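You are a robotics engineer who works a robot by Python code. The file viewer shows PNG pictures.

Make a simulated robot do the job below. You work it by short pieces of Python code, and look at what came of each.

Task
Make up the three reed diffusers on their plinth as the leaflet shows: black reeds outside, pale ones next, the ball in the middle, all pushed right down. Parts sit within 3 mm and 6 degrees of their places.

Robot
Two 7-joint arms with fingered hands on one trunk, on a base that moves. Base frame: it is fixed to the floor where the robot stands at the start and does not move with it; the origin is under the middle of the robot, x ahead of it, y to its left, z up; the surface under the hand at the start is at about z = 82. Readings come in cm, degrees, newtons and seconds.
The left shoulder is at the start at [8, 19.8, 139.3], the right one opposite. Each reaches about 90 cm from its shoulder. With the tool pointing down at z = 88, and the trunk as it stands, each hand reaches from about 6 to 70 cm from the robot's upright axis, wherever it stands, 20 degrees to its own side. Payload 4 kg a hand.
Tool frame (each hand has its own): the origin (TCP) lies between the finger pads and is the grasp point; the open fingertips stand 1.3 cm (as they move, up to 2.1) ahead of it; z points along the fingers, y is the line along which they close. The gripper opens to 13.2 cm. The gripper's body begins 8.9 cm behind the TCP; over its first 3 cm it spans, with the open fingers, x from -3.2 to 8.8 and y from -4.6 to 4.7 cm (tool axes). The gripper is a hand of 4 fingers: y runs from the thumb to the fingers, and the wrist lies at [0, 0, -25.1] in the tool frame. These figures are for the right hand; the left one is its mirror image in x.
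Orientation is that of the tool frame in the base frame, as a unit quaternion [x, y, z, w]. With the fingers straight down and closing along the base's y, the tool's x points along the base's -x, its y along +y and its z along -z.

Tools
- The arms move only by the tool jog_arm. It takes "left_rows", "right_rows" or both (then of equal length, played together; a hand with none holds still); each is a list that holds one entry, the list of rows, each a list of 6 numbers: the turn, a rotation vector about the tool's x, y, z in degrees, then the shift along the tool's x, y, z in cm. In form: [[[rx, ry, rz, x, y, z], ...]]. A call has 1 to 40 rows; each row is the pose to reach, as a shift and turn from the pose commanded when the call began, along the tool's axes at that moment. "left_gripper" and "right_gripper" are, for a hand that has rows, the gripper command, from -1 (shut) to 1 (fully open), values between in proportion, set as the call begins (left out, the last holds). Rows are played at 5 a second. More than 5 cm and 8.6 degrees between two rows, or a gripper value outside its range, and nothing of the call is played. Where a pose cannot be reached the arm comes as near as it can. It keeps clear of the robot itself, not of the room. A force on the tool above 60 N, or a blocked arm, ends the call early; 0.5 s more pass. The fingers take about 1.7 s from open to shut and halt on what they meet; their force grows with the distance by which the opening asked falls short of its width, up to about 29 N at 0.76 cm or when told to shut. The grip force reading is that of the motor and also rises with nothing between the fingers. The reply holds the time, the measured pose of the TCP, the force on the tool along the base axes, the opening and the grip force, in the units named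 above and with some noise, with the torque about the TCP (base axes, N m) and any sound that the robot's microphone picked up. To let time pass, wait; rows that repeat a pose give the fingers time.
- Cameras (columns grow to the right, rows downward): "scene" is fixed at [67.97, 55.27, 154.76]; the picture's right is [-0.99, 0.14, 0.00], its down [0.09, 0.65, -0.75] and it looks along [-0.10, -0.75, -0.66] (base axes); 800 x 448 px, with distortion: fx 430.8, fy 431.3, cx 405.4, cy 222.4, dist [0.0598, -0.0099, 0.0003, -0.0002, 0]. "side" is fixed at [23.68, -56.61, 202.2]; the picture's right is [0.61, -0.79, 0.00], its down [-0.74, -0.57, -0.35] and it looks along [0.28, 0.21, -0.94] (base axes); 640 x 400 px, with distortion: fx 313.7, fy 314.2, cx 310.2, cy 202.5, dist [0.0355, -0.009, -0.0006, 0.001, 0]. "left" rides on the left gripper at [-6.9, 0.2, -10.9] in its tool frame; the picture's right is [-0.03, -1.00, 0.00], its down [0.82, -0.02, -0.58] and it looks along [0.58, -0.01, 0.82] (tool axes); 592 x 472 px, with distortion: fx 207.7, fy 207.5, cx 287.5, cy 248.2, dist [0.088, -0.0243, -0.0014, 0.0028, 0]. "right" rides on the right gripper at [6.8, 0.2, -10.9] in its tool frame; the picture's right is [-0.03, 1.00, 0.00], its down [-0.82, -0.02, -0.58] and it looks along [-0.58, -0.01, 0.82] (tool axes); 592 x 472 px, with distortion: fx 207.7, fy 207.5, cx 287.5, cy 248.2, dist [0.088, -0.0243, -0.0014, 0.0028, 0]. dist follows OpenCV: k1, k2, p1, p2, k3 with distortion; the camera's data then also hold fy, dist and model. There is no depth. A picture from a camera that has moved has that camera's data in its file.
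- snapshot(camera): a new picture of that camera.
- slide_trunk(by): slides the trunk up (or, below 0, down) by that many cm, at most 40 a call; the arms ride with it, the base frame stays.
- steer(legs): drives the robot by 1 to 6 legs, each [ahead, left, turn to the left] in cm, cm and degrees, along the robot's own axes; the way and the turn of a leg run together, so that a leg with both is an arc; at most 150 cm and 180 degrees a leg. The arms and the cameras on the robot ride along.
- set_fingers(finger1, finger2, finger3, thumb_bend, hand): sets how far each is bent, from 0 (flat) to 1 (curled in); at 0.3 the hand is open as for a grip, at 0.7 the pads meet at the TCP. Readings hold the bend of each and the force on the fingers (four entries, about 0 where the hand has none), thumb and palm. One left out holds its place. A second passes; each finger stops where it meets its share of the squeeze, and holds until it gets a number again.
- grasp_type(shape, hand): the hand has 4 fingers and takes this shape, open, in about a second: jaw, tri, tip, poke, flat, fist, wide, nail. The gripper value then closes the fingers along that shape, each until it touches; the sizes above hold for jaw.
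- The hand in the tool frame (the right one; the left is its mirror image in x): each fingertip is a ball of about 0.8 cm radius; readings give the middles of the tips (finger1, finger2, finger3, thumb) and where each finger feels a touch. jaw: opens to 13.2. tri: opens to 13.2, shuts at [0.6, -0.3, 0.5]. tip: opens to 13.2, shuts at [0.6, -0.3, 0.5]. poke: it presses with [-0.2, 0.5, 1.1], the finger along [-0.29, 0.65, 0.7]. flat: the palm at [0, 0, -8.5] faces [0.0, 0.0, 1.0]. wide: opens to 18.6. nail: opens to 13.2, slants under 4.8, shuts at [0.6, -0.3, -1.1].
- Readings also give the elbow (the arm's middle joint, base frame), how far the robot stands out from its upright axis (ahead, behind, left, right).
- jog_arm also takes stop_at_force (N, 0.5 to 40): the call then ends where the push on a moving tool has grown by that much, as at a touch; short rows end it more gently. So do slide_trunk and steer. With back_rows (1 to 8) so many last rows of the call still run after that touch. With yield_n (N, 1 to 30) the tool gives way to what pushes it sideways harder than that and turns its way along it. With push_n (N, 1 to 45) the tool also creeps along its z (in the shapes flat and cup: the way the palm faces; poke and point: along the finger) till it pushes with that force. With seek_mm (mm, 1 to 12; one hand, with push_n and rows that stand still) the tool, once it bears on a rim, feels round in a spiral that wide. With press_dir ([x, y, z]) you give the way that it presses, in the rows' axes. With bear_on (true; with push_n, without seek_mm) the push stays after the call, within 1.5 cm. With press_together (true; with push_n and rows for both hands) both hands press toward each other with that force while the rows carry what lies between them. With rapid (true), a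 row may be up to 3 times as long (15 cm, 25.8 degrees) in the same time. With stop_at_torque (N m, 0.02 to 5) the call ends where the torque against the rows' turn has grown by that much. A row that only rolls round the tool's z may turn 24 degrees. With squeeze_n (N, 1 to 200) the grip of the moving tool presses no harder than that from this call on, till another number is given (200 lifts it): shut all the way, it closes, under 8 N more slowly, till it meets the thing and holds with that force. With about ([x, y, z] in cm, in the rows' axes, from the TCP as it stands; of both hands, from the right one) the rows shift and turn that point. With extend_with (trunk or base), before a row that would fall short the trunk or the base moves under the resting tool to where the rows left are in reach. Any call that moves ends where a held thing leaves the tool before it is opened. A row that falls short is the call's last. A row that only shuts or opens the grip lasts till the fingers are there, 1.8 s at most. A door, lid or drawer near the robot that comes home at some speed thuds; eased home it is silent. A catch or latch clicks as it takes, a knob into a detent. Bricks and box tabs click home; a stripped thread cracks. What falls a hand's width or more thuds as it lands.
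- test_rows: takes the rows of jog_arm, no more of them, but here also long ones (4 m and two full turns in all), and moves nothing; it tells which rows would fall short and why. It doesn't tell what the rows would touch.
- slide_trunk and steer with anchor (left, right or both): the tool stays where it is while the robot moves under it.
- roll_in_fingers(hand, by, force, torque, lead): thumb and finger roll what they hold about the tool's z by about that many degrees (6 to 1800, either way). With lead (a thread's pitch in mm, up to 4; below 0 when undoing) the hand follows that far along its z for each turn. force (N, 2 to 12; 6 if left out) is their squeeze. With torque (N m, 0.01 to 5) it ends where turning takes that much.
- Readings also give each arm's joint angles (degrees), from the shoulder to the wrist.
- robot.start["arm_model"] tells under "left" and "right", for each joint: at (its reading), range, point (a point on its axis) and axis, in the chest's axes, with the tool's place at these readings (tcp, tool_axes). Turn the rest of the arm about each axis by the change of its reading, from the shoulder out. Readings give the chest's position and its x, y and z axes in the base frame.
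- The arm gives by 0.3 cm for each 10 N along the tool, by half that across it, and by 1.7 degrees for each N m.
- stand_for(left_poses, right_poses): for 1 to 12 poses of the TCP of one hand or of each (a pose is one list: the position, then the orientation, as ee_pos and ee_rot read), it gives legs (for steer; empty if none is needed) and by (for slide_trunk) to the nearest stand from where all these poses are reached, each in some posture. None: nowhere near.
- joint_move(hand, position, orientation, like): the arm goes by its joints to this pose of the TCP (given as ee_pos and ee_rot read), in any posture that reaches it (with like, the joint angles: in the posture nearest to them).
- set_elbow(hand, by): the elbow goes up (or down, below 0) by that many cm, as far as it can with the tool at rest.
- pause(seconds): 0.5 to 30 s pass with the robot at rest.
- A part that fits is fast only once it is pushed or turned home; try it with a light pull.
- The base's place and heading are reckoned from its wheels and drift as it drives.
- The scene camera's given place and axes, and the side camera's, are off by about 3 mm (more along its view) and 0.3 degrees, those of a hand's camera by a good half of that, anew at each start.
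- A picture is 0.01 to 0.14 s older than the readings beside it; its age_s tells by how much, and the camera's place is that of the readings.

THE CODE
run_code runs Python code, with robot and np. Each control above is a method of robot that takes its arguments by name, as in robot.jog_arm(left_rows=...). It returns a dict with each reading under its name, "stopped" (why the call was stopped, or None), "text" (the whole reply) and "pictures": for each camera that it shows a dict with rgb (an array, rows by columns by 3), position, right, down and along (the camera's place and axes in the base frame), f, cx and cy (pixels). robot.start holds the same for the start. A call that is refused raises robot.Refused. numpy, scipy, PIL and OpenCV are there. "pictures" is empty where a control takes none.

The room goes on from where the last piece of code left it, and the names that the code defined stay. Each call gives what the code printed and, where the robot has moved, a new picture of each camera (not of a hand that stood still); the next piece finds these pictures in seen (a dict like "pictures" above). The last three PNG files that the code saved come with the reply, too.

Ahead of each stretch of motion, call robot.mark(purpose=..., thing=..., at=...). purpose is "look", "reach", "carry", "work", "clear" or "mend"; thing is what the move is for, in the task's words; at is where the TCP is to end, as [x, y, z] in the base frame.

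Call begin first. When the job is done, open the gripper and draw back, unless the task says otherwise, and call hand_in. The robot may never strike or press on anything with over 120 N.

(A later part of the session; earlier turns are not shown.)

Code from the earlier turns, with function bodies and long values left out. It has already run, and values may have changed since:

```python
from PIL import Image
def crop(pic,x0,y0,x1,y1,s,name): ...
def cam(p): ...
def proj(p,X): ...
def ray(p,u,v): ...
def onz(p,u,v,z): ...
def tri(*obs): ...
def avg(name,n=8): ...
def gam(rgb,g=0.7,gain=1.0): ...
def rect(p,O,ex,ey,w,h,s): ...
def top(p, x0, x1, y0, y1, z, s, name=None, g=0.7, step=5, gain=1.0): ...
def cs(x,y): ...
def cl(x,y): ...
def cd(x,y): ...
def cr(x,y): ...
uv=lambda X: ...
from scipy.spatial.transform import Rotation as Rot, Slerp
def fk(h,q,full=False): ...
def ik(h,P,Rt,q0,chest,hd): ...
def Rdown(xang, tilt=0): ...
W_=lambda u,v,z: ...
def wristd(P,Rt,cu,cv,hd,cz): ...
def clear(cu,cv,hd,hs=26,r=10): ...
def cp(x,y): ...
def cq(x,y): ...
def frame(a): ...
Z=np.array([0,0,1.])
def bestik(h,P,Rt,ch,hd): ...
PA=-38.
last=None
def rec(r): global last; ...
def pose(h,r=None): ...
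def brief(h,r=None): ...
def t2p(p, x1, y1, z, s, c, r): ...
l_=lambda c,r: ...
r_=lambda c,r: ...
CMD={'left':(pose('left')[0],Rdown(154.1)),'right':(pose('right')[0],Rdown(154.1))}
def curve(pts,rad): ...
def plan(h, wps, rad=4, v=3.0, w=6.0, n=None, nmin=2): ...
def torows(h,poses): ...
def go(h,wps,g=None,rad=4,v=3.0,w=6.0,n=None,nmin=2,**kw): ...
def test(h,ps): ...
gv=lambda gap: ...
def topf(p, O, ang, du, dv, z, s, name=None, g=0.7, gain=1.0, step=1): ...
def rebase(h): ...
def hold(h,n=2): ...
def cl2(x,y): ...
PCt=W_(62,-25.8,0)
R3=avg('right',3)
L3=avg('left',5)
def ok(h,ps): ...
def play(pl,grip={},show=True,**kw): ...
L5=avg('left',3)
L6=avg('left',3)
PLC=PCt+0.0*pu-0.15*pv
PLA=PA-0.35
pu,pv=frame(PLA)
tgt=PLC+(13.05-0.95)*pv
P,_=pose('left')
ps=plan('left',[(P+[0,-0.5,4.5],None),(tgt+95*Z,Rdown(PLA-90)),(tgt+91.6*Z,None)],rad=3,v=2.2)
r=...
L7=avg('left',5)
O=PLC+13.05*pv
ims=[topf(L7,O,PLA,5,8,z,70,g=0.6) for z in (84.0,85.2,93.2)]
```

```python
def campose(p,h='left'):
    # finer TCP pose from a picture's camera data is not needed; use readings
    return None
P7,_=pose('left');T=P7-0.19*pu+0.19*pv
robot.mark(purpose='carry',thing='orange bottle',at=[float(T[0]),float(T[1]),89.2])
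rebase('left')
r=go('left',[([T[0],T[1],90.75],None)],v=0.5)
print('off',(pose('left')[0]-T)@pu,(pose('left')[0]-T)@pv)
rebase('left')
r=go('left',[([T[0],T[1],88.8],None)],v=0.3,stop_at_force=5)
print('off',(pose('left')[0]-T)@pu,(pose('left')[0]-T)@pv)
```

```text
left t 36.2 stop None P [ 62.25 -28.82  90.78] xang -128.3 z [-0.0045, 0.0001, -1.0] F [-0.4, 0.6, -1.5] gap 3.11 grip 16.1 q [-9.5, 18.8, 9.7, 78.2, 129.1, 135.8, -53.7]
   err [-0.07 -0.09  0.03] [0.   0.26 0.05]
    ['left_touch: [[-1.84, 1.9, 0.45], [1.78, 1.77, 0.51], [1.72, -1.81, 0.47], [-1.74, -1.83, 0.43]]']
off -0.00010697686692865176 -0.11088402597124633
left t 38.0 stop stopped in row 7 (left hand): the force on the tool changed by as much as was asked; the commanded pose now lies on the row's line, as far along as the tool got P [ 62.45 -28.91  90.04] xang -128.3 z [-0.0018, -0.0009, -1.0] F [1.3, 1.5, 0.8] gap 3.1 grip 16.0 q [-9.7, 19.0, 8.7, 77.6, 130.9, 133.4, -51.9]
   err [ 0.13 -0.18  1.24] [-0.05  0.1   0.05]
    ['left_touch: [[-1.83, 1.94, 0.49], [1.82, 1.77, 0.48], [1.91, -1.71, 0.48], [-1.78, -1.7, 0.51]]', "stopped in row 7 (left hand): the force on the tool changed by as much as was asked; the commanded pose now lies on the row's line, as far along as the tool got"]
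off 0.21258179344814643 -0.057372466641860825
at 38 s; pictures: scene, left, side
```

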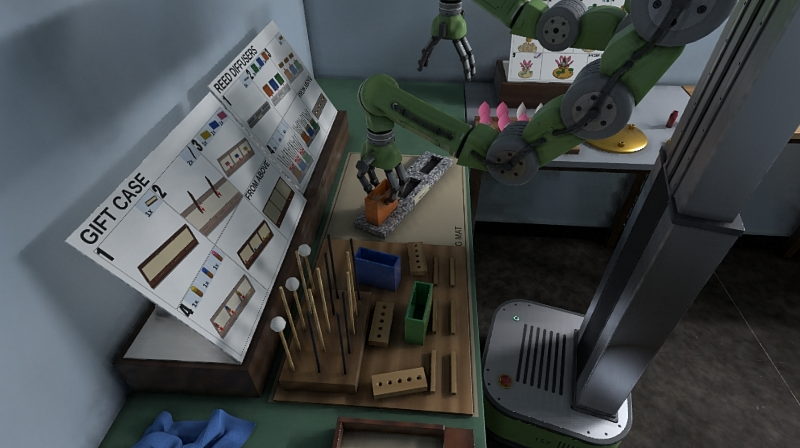

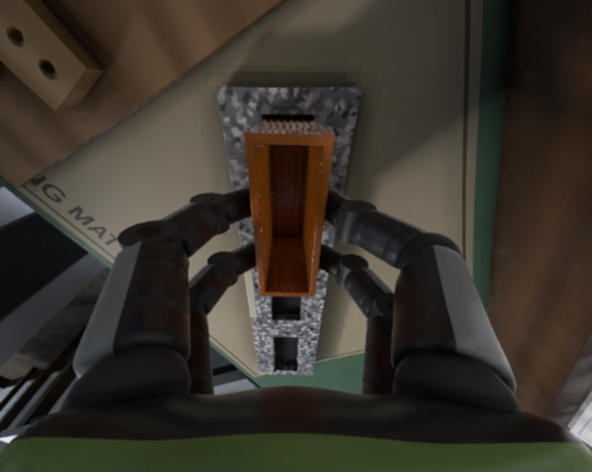

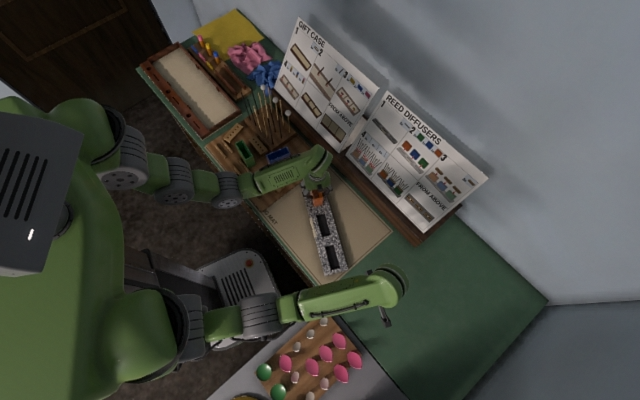

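```python
L8=avg('left',5)
ims=[topf(L8,O,PLA,5,8,z,70,g=0.6) for z in (84.0,91.67)]
Image.fromarray(np.vstack(ims)).save('a.png')
S3=avg('scene',4);crop(gam(S3['rgb'],0.6),345,160,425,245,10,'b.png')
for p in (L5,L6,L7,L8): print(p['position'],np.round(p['along'],4).tolist(),np.round(p['right'],4).tolist())
```

```text
[75.26 -4.7  99.77] [-0.0159, -0.5773, -0.8164] [0.9998, -0.0202, -0.0052]
[75.28 -4.66 99.77] [-0.0152, -0.5764, -0.8171] [0.9998, -0.0202, -0.0044]
[ 66.54 -23.53 102.41] [-0.3471, -0.4635, -0.8153] [0.8013, -0.5982, -0.0011]
[ 66.42 -23.4  100.84] [-0.3491, -0.4639, -0.8142] [0.8008, -0.599, -0.0021]
at 38 s; pictures: a.png, b.png
```

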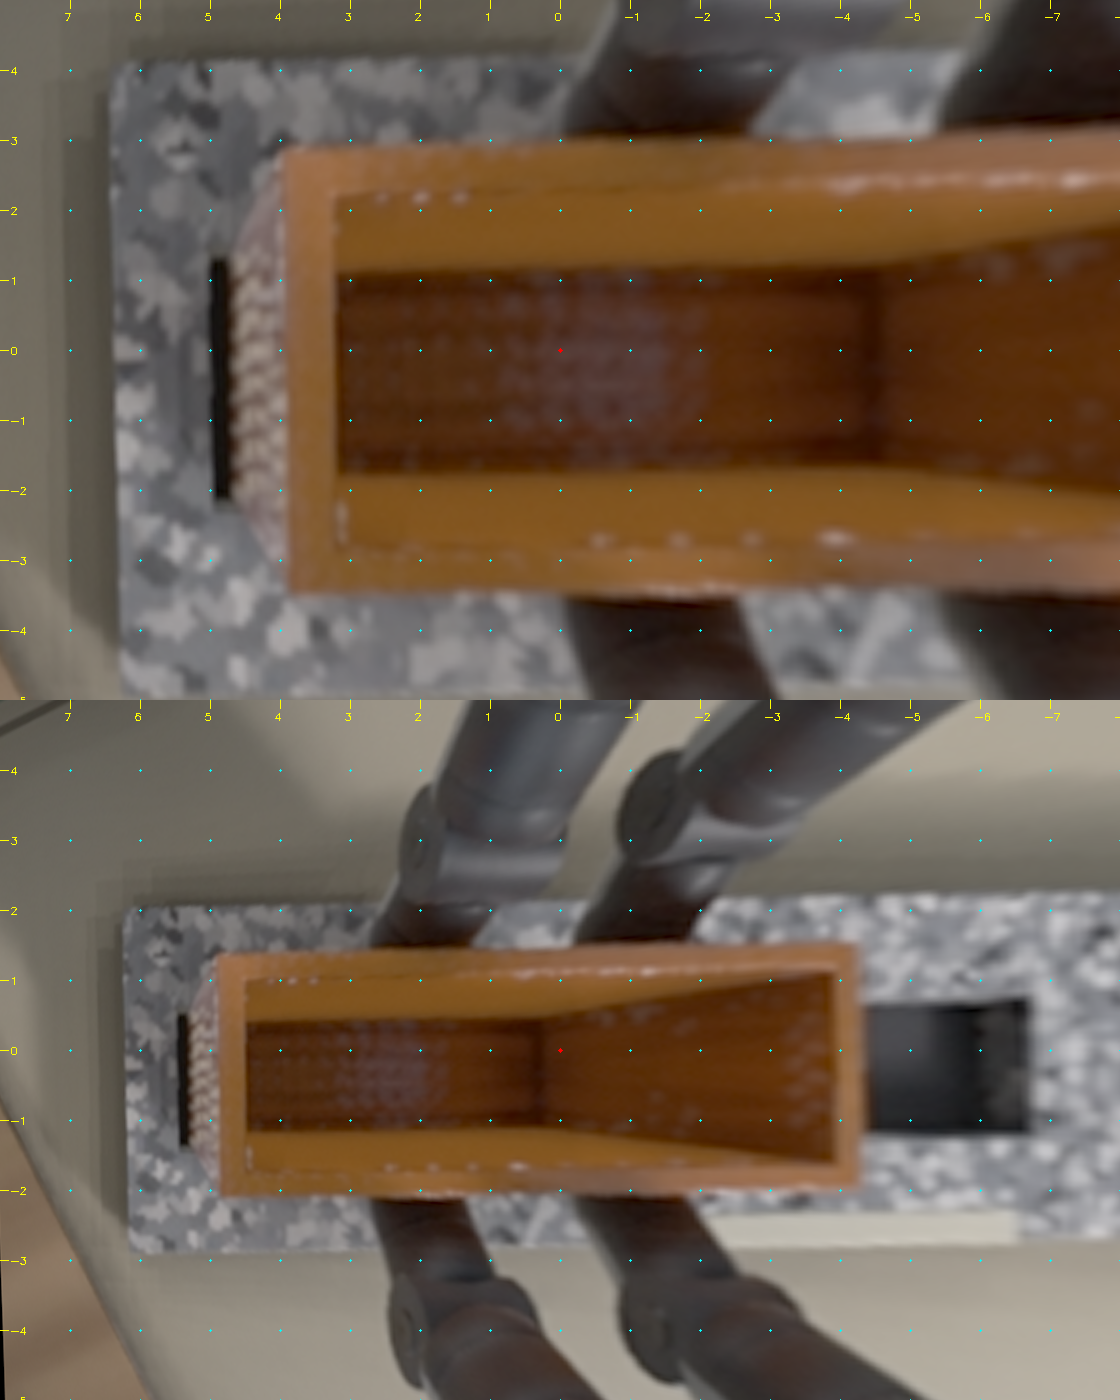

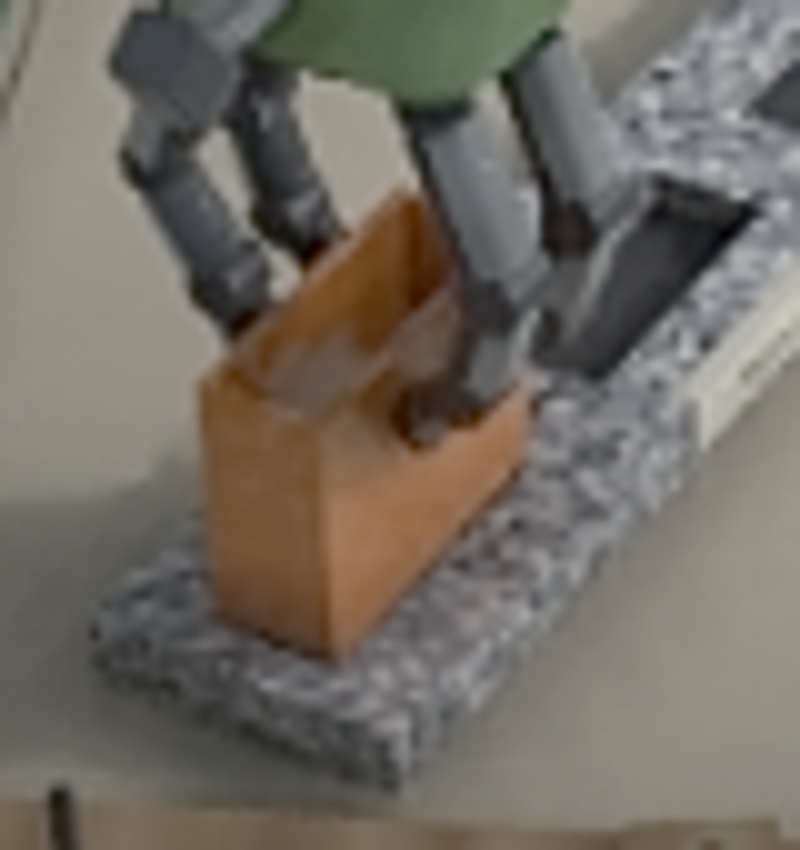

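```python
raw=[robot.snapshot(camera='left')['pictures']['left'] for i in range(4)]
for p in raw: print(p['position'],np.round(p['along'],4).tolist())
rebase('left');P,_=pose('left');d=0.15*pv-0.07*pu
r=go('left',[(P+d-0.1*Z,None),(P+d-1.6*Z,None)],v=0.3,rad=0.1,stop_at_force=9)
```

```text
[ 66.42 -23.4  100.84] [-0.3491, -0.4639, -0.8142]
[ 66.42 -23.4  100.84] [-0.3491, -0.4639, -0.8142]
[ 66.42 -23.4  100.84] [-0.3491, -0.4639, -0.8142]
[ 66.42 -23.4  100.84] [-0.3491, -0.4639, -0.8142]
left t 39.5 stop stopped in row 5 (left hand): the force on the tool changed by as much as was asked; the commanded pose now lies on the row's line, as far along as the tool got P [ 62.47 -28.8   89.93] xang -128.3 z [-0.0081, -0.0017, -1.0] F [0.1, 1.1, 2.9] gap 3.14 grip 16.2 q [-9.4, 19.1, 8.6, 77.3, 131.3, 133.0, -51.9]
   err [-0.02 -0.05  1.49] [-0.1   0.46  0.05]
    ['left_touch: [[-1.78, 1.81, 0.45], [1.86, 1.77, 0.47], [1.86, -1.77, 0.52], [-1.85, -1.71, 0.56]]', "stopped in row 5 (left hand): the force on the tool changed by as much as was asked; the commanded pose now lies on the row's line, as far along as the tool got"]
at 40 s; pictures: scene, side
```

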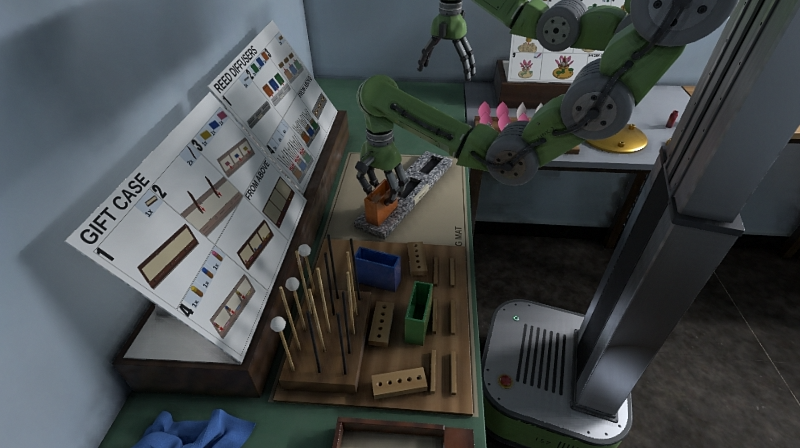

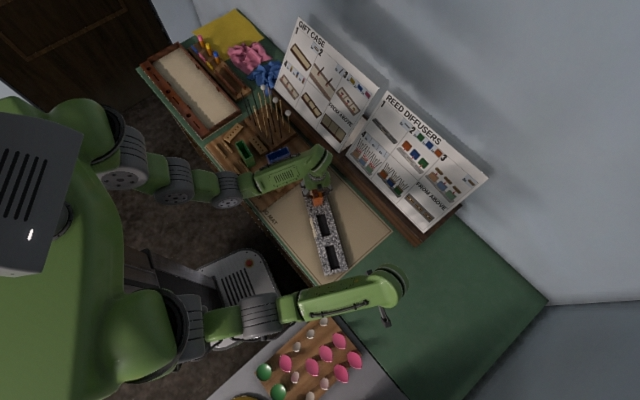

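```python
L9=avg('left',6)
print(L9['position'],np.round(L9['along'],4).tolist())
im=topf(L9,O+4.5*pv,PLA,5,2.5,84.1,110,g=0.6,step=0.5)
im2=topf(L8,O+4.5*pv,PLA,5,2.5,84.1,110,g=0.6,step=0.5)
Image.fromarray(np.hstack([im,im2])).save('a.png')
topf(L9,PLC,PLA,6,21,84.1,34,'b.png')
topf(R3,PCt,PA,2.6,6,84.2,110,'c.png',g=0.5,step=0.5)
print(last['left_ft_torque'],last['left_fingertips'])
```

```text
[ 66.49 -23.39 100.74] [-0.3504, -0.4651, -0.813]
[-0.1, 0.09, -0.01] [[-1.84, 2.37, 0.5], [1.85, 2.22, 0.38], [1.79, -2.26, 0.44], [-1.79, -2.19, 0.54]]
at 40 s; pictures: a.png, b.png, c.png
```

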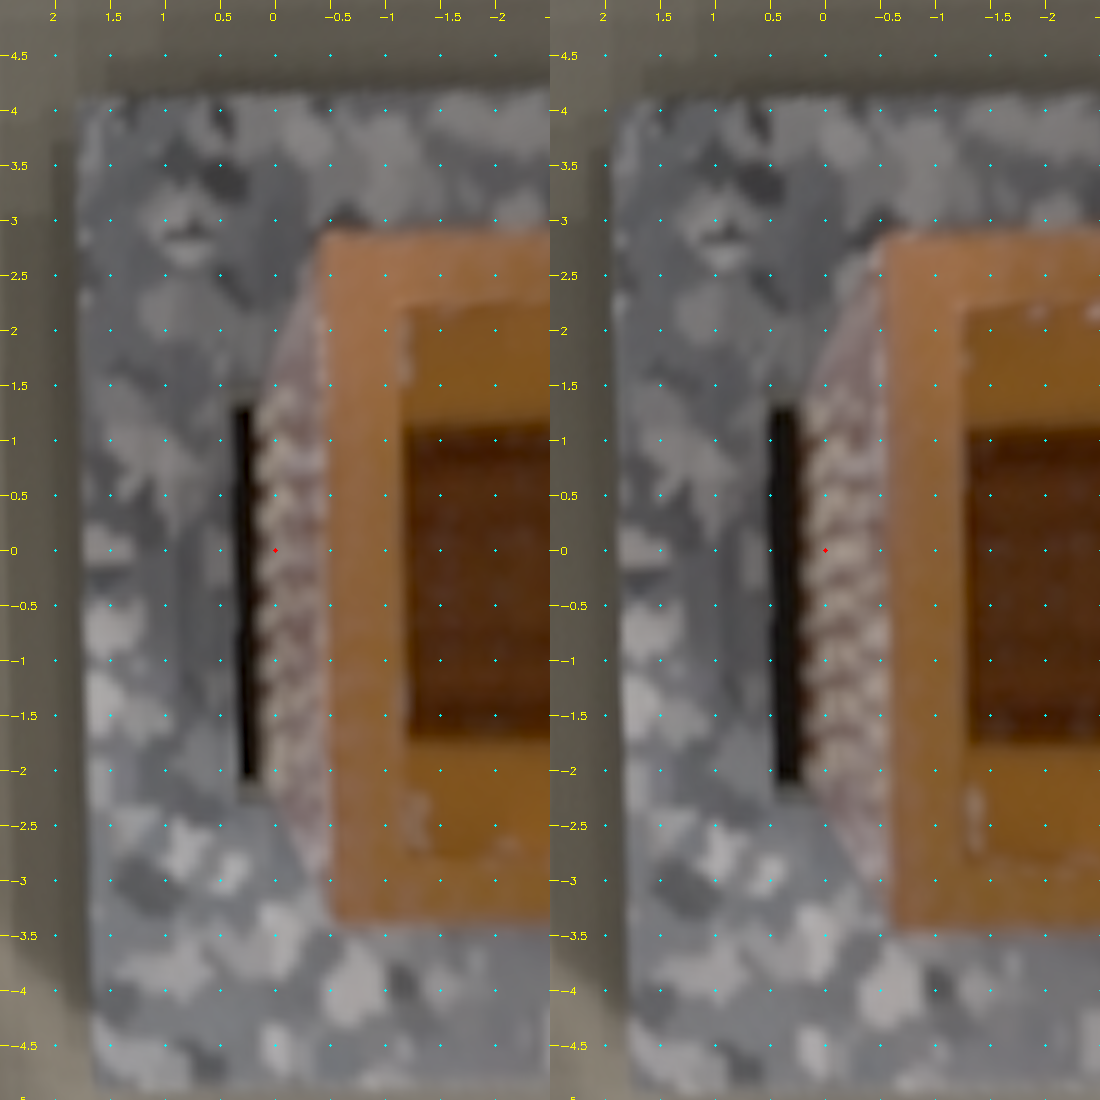

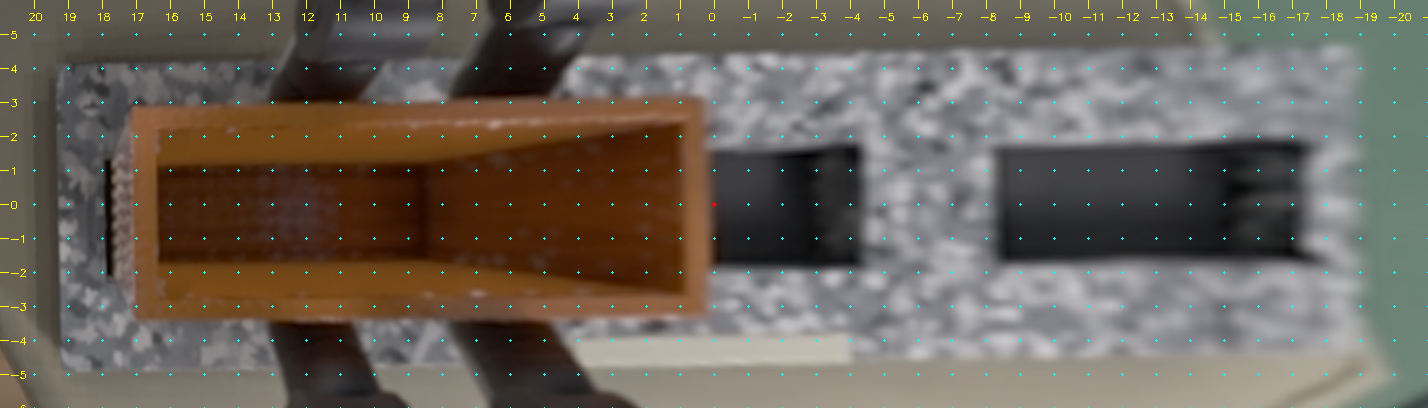

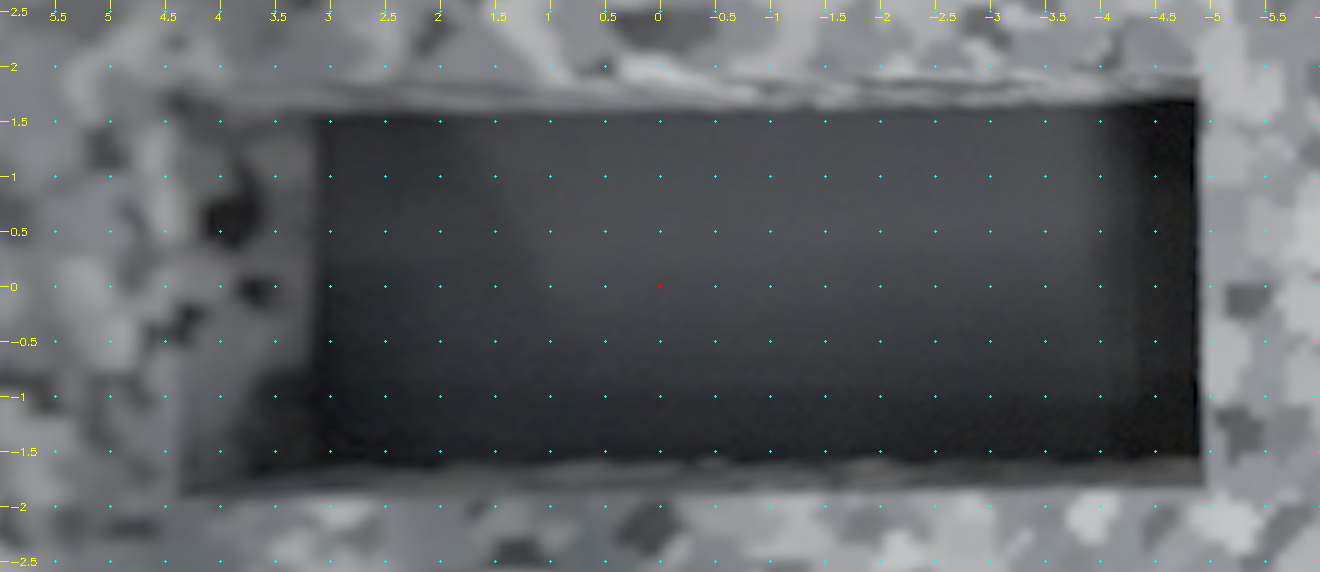

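```python
def cs3(x,y): return (S3,345+x/10-.5,160+y/10-.5)
for top_,bot_ in [((322,428),(340,660)),((203,385),(218,622))]:
    A=onz(*cs3(*top_),91.67)
    zs=np.linspace(82,86,81);e=[np.linalg.norm(proj(S3,np.array([A[0],A[1],z]))-np.array(cs3(*bot_)[1:])) for z in zs]
    print(A,zs[np.argmin(e)],min(e))
from scipy.ndimage import map_coordinates, gaussian_filter1d
def samp(p,uv_,order=3):
    img=np.asarray(p['rgb'],float)
    return np.stack([map_coordinates(img[...,c],[uv_[...,1],uv_[...,0]],order=1,mode='nearest') for c in range(3)],-1)
def edge(p,A,B,rng=2.5,n=24,pol=None):
    # offset (px) of the strongest edge along the projected segment A-B, returns points on the edge
    t=np.linspace(0,1,n)[:,None];X=np.array(A)*(1-t)+np.array(B)*t;q=proj(p,X)
    d=np.gradient(q,axis=0);d/=np.linalg.norm(d,axis=1)[:,None];nr=np.stack([-d[:,1],d[:,0]],1)
    s=np.arange(-rng-1.5,rng+1.51,0.125);out=[]
    for grp in np.array_split(np.arange(n),3):
        I=samp(p,q[grp][:,None]+s[None,:,None]*nr[grp][:,None])
        g=np.linalg.norm(gaussian_filter1d(I,4,axis=1,order=1),axis=2).mean(0);g[np.abs(s)>rng]=0
        k=np.argmax(g);m=grp[len(grp)//2];out.append((q[m]+s[k]*nr[m],s[k],g[k]*8))
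    return out
def rectfit(p,C,ang,L,Wd,z,rng=2.5,sides='ftlr',tr=0.85):
    # fits a horizontal rectangle; returns centre, angle, length, width
    for it in range(3):
        u_,v_=frame(ang);C=np.array([C[0],C[1],z]);res={}
        seg={'t':(C+Wd/2*u_+L/2*tr*v_,C+Wd/2*u_-L/2*tr*v_),'f':(C-Wd/2*u_+L/2*tr*v_,C-Wd/2*u_-L/2*tr*v_),'l':(C+L/2*v_+Wd/2*.8*u_,C+L/2*v_-Wd/2*.8*u_),'r':(C-L/2*v_+Wd/2*.8*u_,C-L/2*v_-Wd/2*.8*u_)}
        for k in sides:
            pts=np.array([onz(p,e[0][0],e[0][1],z)-C for e in edge(p,*seg[k],rng=rng if it==0 else 1.2)]);res[k]=np.stack([pts@u_,pts@v_],1)
        sl=np.mean([np.polyfit(res[k][:,1],res[k][:,0],1)[0] for k in 'tf' if k in res])
        m={k:(res[k][:,0]-sl*res[k][:,1]).mean() if k in 'tf' else res[k][:,1].mean() for k in res}
        if 't' in m and 'f' in m: du=(m['t']+m['f'])/2;Wd=m['t']-m['f']
        else: du=m['t']-Wd/2 if 't' in m else m['f']+Wd/2
        if 'l' in m and 'r' in m: dv=(m['l']+m['r'])/2;L=m['l']-m['r']
        else: dv=m['l']-L/2 if 'l' in m else (m['r']+L/2 if 'r' in m else 0)
        C=C+du*u_+dv*v_;ang-=np.degrees(sl)
    return C,round(ang,2),round(L,3),round(Wd,3)
for p,C,a,z,L,Wd in [(L3,[74.3,-13.1],0,90.6,9.05,3.55),(L5,[75.24,-10.35],-3,90.6,9.05,3.52),(L6,[75.15,-10.35],-3,90.6,9.05,3.52),(L9,O+0.33*pv-0.3*pu,PLA-0.9,91.57,9.1,3.5)]:
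    print('outer',rectfit(p,C,a,L,Wd,z),'inner',rectfit(p,C,a,L-0.8,Wd-0.8,z), p['position'][2]-z)
```

```text
[ 63.63 -24.37  91.67] 84.4 0.5048448990947011
[ 66.29 -26.4   91.67] 84.2 0.3633124041781888
outer (array([ 74.28, -13.12,  90.6 ]), np.float64(-0.06), np.float64(9.031), np.float64(3.599)) inner (array([ 74.4 , -13.11,  90.6 ]), np.float64(-1.37), np.float64(8.25), np.float64(2.503)) 20.310000000000002
outer (array([ 75.23, -10.31,  90.6 ]), np.float64(-2.78), np.float64(8.994), np.float64(3.542)) inner (array([ 75.24, -10.33,  90.6 ]), np.float64(-1.94), np.float64(8.251), np.float64(2.741)) 9.170000000000002
outer (array([ 75.13, -10.3 ,  90.6 ]), np.float64(-1.87), np.float64(8.998), np.float64(3.548)) inner (array([ 75.13, -10.33,  90.6 ]), np.float64(-1.66), np.float64(8.272), np.float64(2.782)) 9.170000000000002
outer (array([ 62.99, -28.01,  91.57]), np.float64(-37.29), np.float64(9.316), np.float64(3.548)) inner (array([ 62.97, -27.98,  91.57]), np.float64(-37.88), np.float64(8.541), np.float64(2.787)) 9.170000000000002
at 40 s; pictures: none, as the robot has not moved
```

```python
robot.mark(purpose='mend',thing='orange bottle',at=[62.4,-28.7,88.7])
P=CMD['left'][0];d=0.10*pv-0.06*pu
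r=go('left',[(P+0.35*Z+d*0.3,None),(P+0.35*Z+d,None)],v=0.25,rad=0.1)
L10=avg('left',6)
z=pose('left')[0][2]+1.64
print('outer',rectfit(L10,O+0.3*pv-0.3*pu,-37.5,9.1,3.5,z),'inner',rectfit(L10,O+0.3*pv-0.3*pu,-37.5,8.3,2.75,z),L10['position'][2]-z)
im=topf(L10,O+4.5*pv,PLA,5,2.5,84.2,110,g=0.6,step=0.5)
Image.fromarray(im).save('a.png')
topf(L10,O,PLA,3,6,z,100,'b.png',g=0.6,step=0.5)
```

```text
left t 41.0 stop None P [ 62.27 -28.67  90.05] xang -128.3 z [-0.0027, 0.0009, -1.0] F [1.1, -0.5, -1.9] gap 3.14 grip 16.3 q [-9.4, 18.6, 9.0, 77.9, 130.6, 133.6, -52.4]
   err [-0.21  0.01 -0.23] [0.05 0.15 0.05]
    ['left_touch: [[-1.92, 1.9, 0.47], [1.88, 1.88, 0.46], [1.9, -1.86, 0.44], [-1.8, -1.71, 0.52]]']
outer (array([ 62.87, -27.9 ,  91.69]), np.float64(-37.3), np.float64(8.857), np.float64(3.589)) inner (array([ 62.79, -27.96,  91.69]), np.float64(-37.72), np.float64(8.692), np.float64(2.792)) 9.269999999999996
at 41 s; pictures: scene, side, a.png, b.png
```

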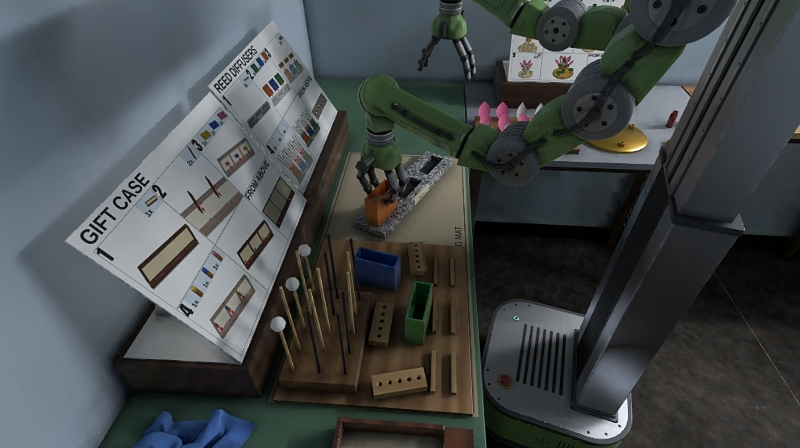

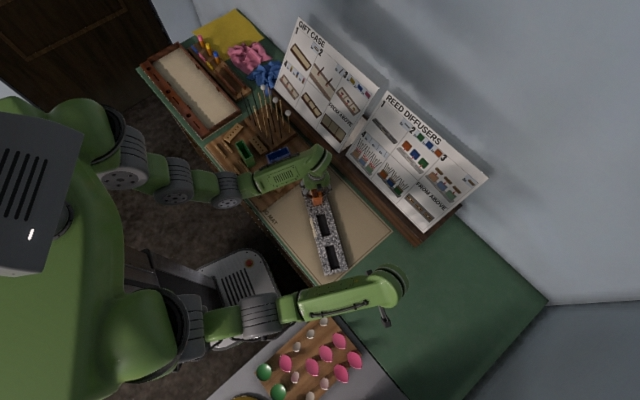

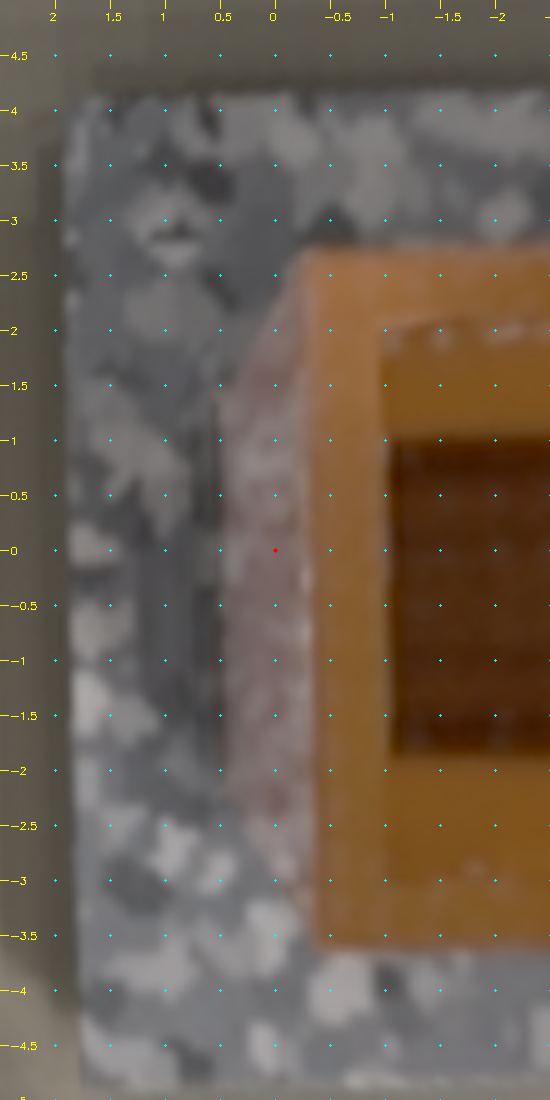

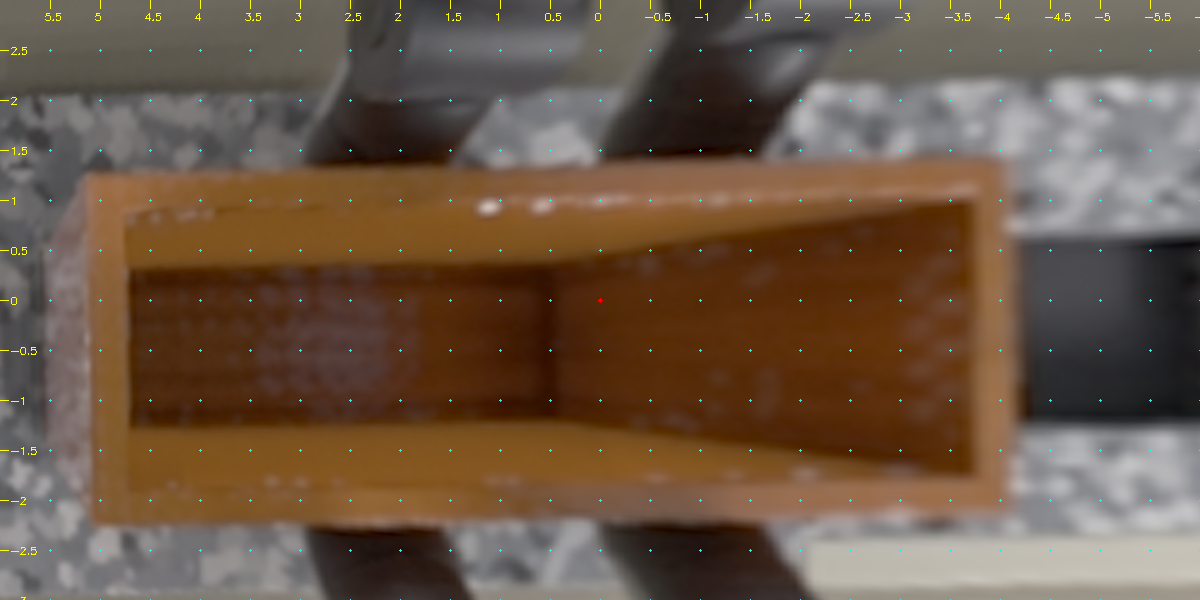

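```python
robot.mark(purpose='carry',thing='orange bottle',at=[62.3,-28.8,88.7])
P=CMD['left'][0];d=-0.06*pv+0.02*pu
r=go('left',[(P+d-0.4*Z,None),(P+2.2*d-1.9*Z,None)],v=0.3,rad=0.1,stop_at_force=7)
print(r['left_ft_torque'])
```

```text
left t 43.0 stop stopped in row 7 (left hand): the force on the tool changed by as much as was asked; the commanded pose now lies on the row's line, as far along as the tool got P [ 62.46 -28.77  88.91] xang -128.0 z [-0.0018, 0.0036, -1.0] F [-0.8, 0.2, -0.4] gap 3.14 grip 16.0 q [-9.6, 19.2, 7.6, 76.7, 132.6, 130.2, -49.9]
   err [0.02 0.05 0.53] [0.21 0.1  0.3 ]
    ['left_touch: [[-1.98, 1.89, 0.5], [1.86, 1.84, 0.54], [1.87, -1.7, 0.55], [-1.84, -1.67, 0.42]]', "stopped in row 7 (left hand): the force on the tool changed by as much as was asked; the commanded pose now lies on the row's line, as far along as the tool got"]
[0.06, 0.02, 0.0]
at 43 s; pictures: scene, left, side
```

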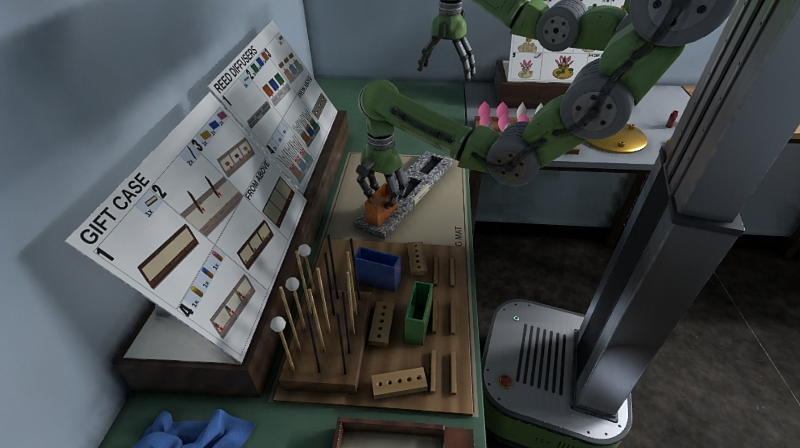

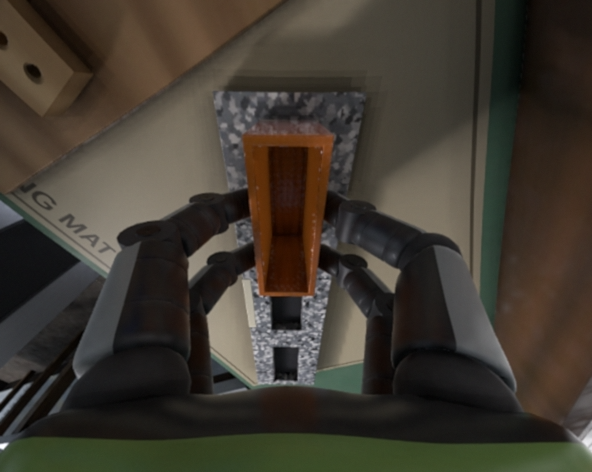

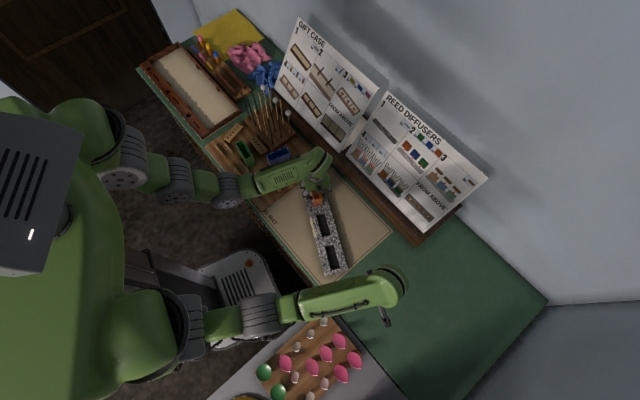

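```python
robot.mark(purpose='work',thing='orange bottle',at=[62.4,-28.8,88.8])
r=play({'left':hold('left',5)},push_n=12)
print(r['left_ft_torque'])
L11=avg('left',5)
z=pose('left')[0][2]+1.64
print('outer',rectfit(L11,O+0.4*pv-0.3*pu,-37.5,9.0,3.5,z),'inner',rectfit(L11,O+0.4*pv-0.3*pu,-37.5,8.3,2.75,z),L11['position'])
topf(L11,O,PLA,5,7,z,90,'b.png',g=0.6,step=0.5)
```

```text
left t 44.2 stop None P [ 62.47 -28.77  88.86] xang -128.2 z [0.0054, 0.0026, -1.0] F [-1.3, -1.3, 9.3] gap 3.14 grip 16.0 q [-9.5, 19.5, 7.3, 76.3, 133.2, 129.3, -49.5]
   err [ 0.01  0.   -0.05] [ 0.15 -0.31  0.15]
    ['left_mean force: [-1.75, -0.99, 7.95]', 'left_touch: [[-1.83, 1.89, 0.53], [1.81, 1.9, 0.55], [1.92, -1.64, 0.44], [-1.72, -1.64, 0.42]]']
[0.08, 0.05, -0.05]
outer (array([ 62.93, -27.72,  90.5 ]), np.float64(-37.4), np.float64(9.095), np.float64(3.552)) inner (array([ 63.06, -27.83,  90.5 ]), np.float64(-37.58), np.float64(8.321), np.float64(3.121)) [ 66.36 -23.22  99.68]
at 44 s; pictures: scene, side, b.png
```

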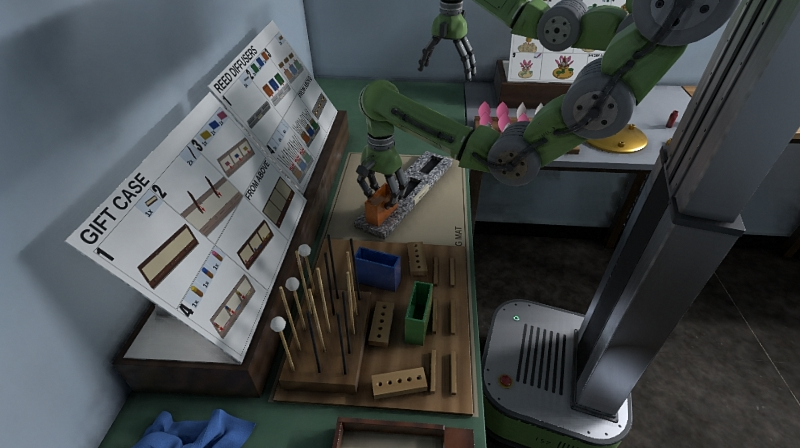

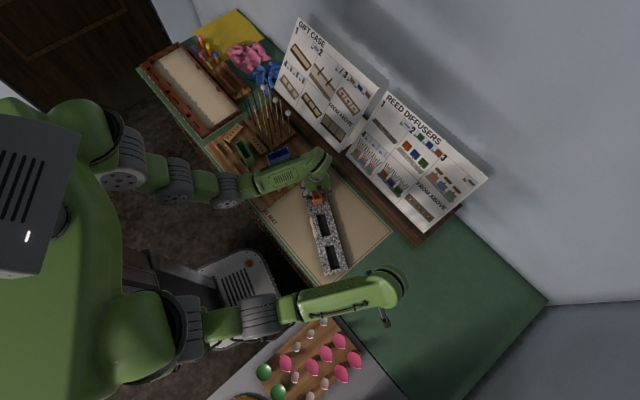

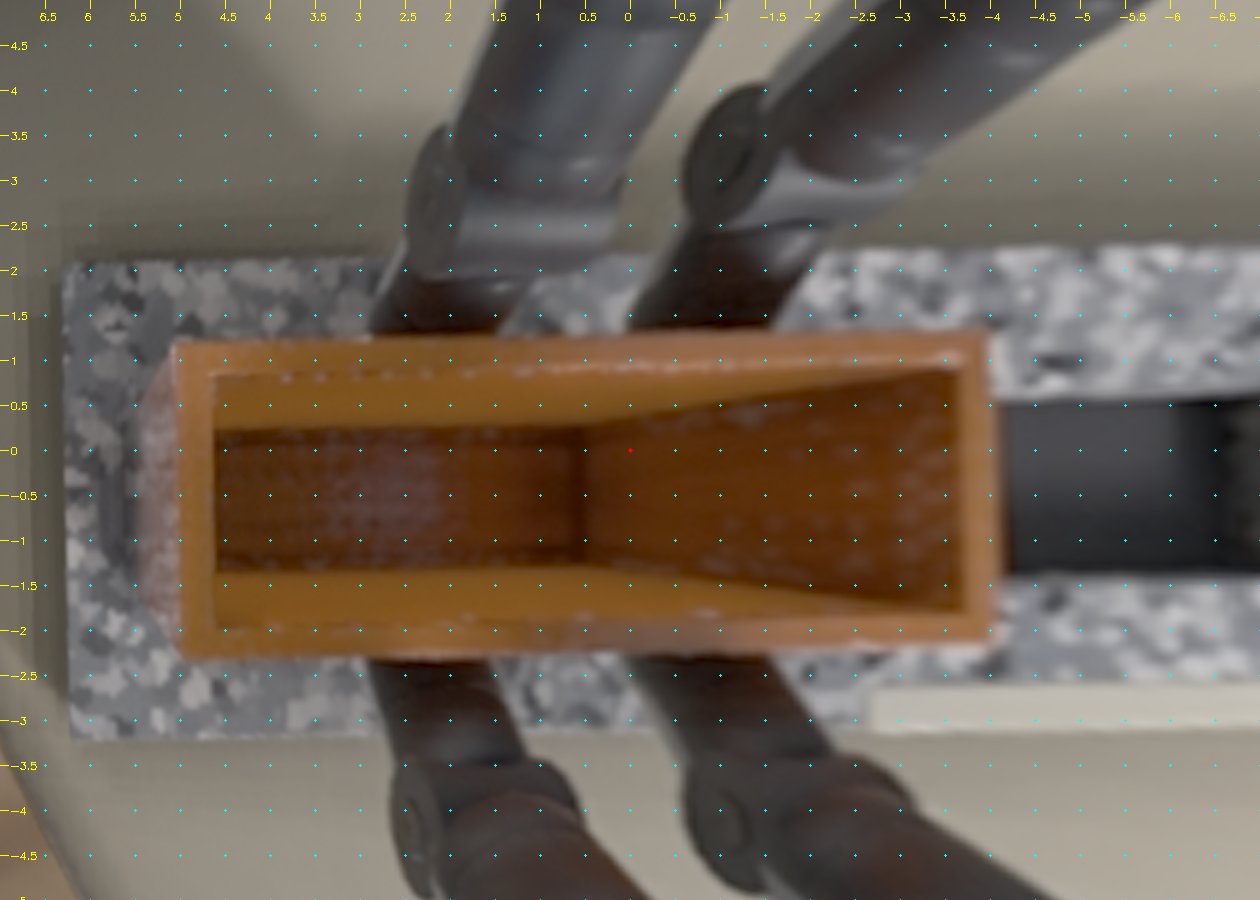

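```python
PLA=-37.55;PLC=O+0.39*pv-0.35*pu;pu,pv=frame(PLA);PLC=PLC-13.0*pv;print(PLC)
robot.mark(purpose='reach',thing='blue bottle',at=[65.4,-6.7,96.5])
P=CMD['left'][0]
ps=hold('left',1)+plan('left',[(P+8*Z,None),([65.2,-12,98.5],Rdown(165)),([65.4,-6.7,96.5],Rdown(155.2))],rad=4,v=3)
if ok('left',ps): r=play({'left':ps},{'left':gv(4.9)})
L12=avg('left',4)
print('outer',rectfit(L12,[65.4,-6.7],155.2+90,9.0,3.55,90.6,rng=5))
topf(L12,[65.4,-6.7],155.2+90,9,9,90.6,55,'a.png',g=0.6)
```

```text
[ 55.06 -38.18   0.  ]
left t 50.6 stop None P [65.18 -6.52 96.04] xang 155.5 z [-0.0039, 0.0008, -1.0] F [-0.5, 0.5, -1.2] gap 4.83 grip 0.2 q [19.1, -8.0, 50.8, 69.0, 121.3, 146.2, -166.4]
   err [-0.22  0.18 -0.46] [0.05 0.22 0.31]
outer (array([65.5 , -6.92, 90.6 ]), np.float64(244.52), np.float64(8.744), np.float64(3.613))
at 51 s; pictures: scene, left, side, a.png
```

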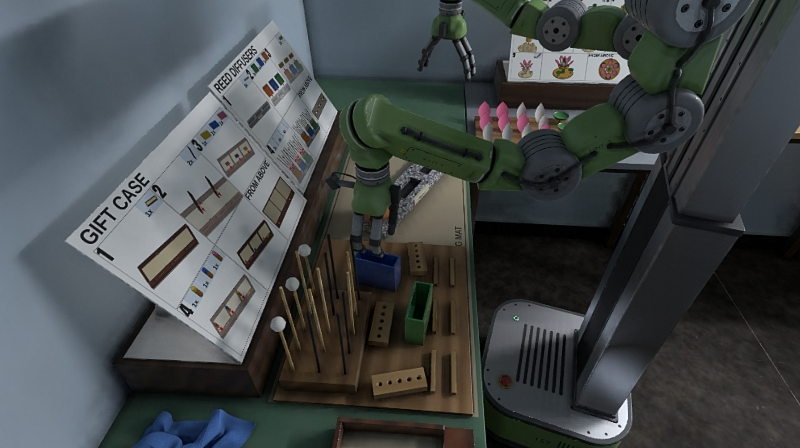

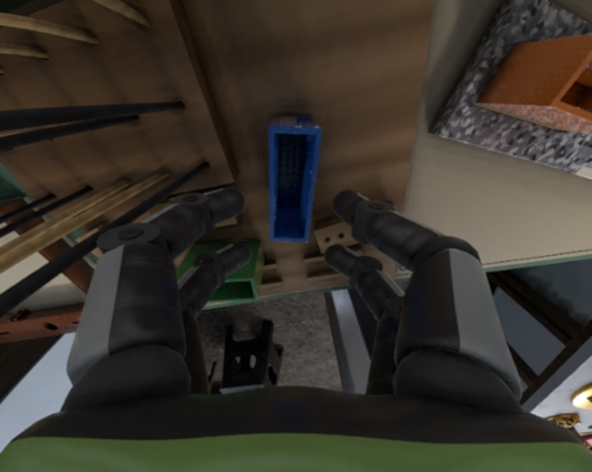

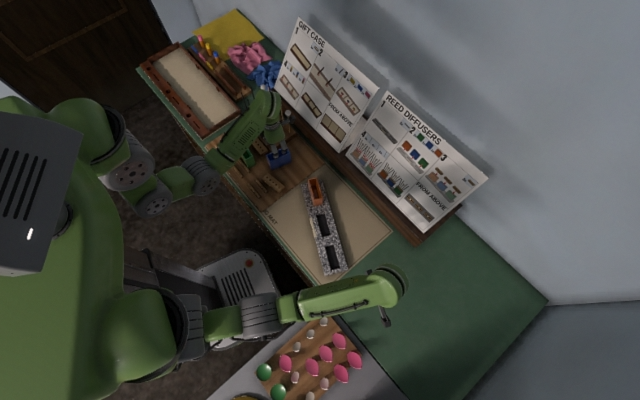

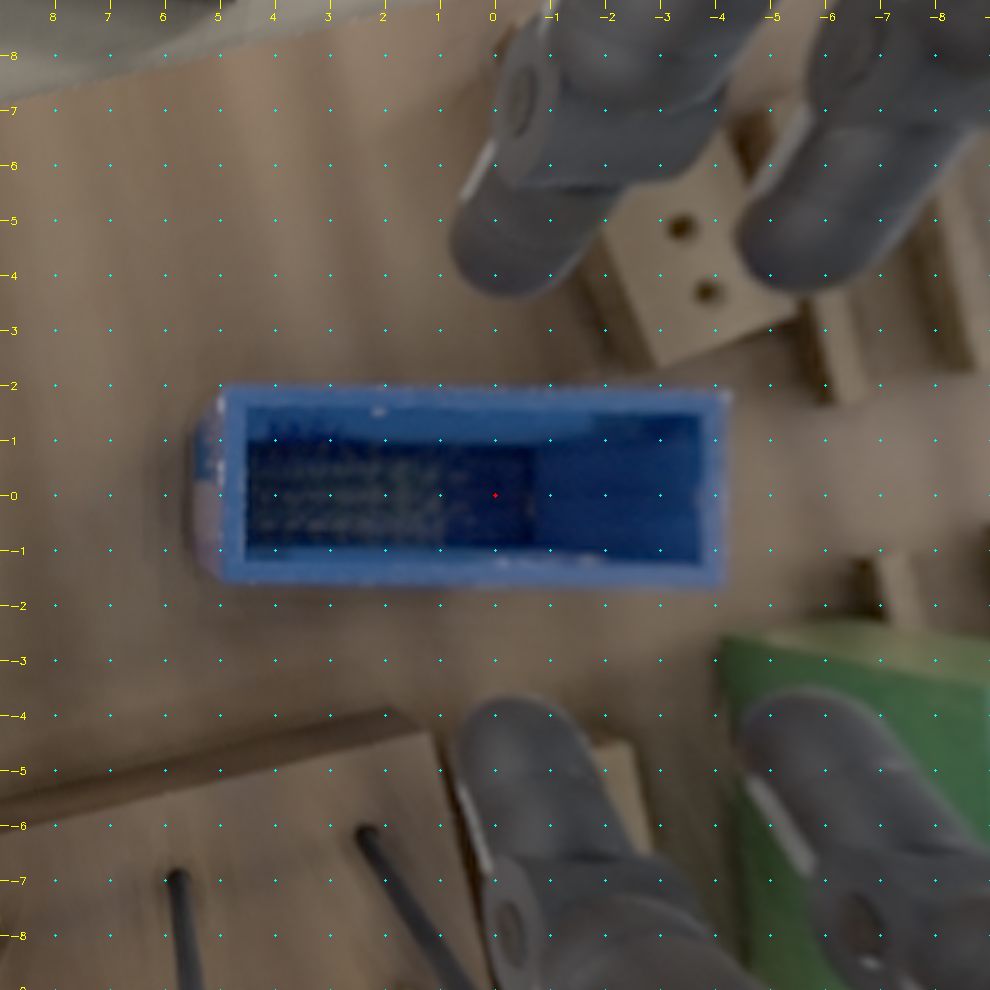

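```python
CAMT=np.array([-6.85,0.22,-10.88])
def tcp_from(p,R): return np.array(p['position'])-R@CAMT
def sync(h,pic=None,wgt=0.7):
    P,R=pose(h)
    if pic is not None: P=(P+tcp_from(pic,R))/2
    CMD[h]=(CMD[h][0]*(1-wgt)+P*wgt,CMD[h][1])
sync('left',L12,1.0)
robot.mark(purpose='reach',thing='blue bottle',at=[65.67,-7.0,89.0])
r=go('left',[([65.67,-7.0,93],Rdown(154.0)),([65.67,-7.0,89.0],None)],v=2,stop_at_force=6) if False else go('left',[([65.67,-7.0,93],Rdown(154.0)),([65.67,-7.0,89.0],None)],v=1.8)
L13=avg('left',3)
topf(L13,[65.67,-7.0],154.6+90,4,7,90.6,80,'a.png',g=0.6)
```

```text
left t 52.0 stop None P [65.94 -7.07 89.04] xang 154.1 z [0.0028, 0.0034, -1.0] F [0.1, 0.6, -0.9] gap 4.83 grip 0.1 q [18.3, -3.5, 37.9, 67.7, 134.5, 127.5, -153.8]
   err [ 0.27 -0.07  0.04] [ 0.2  -0.16  0.12]
at 52 s; pictures: scene, left, side, a.png
```

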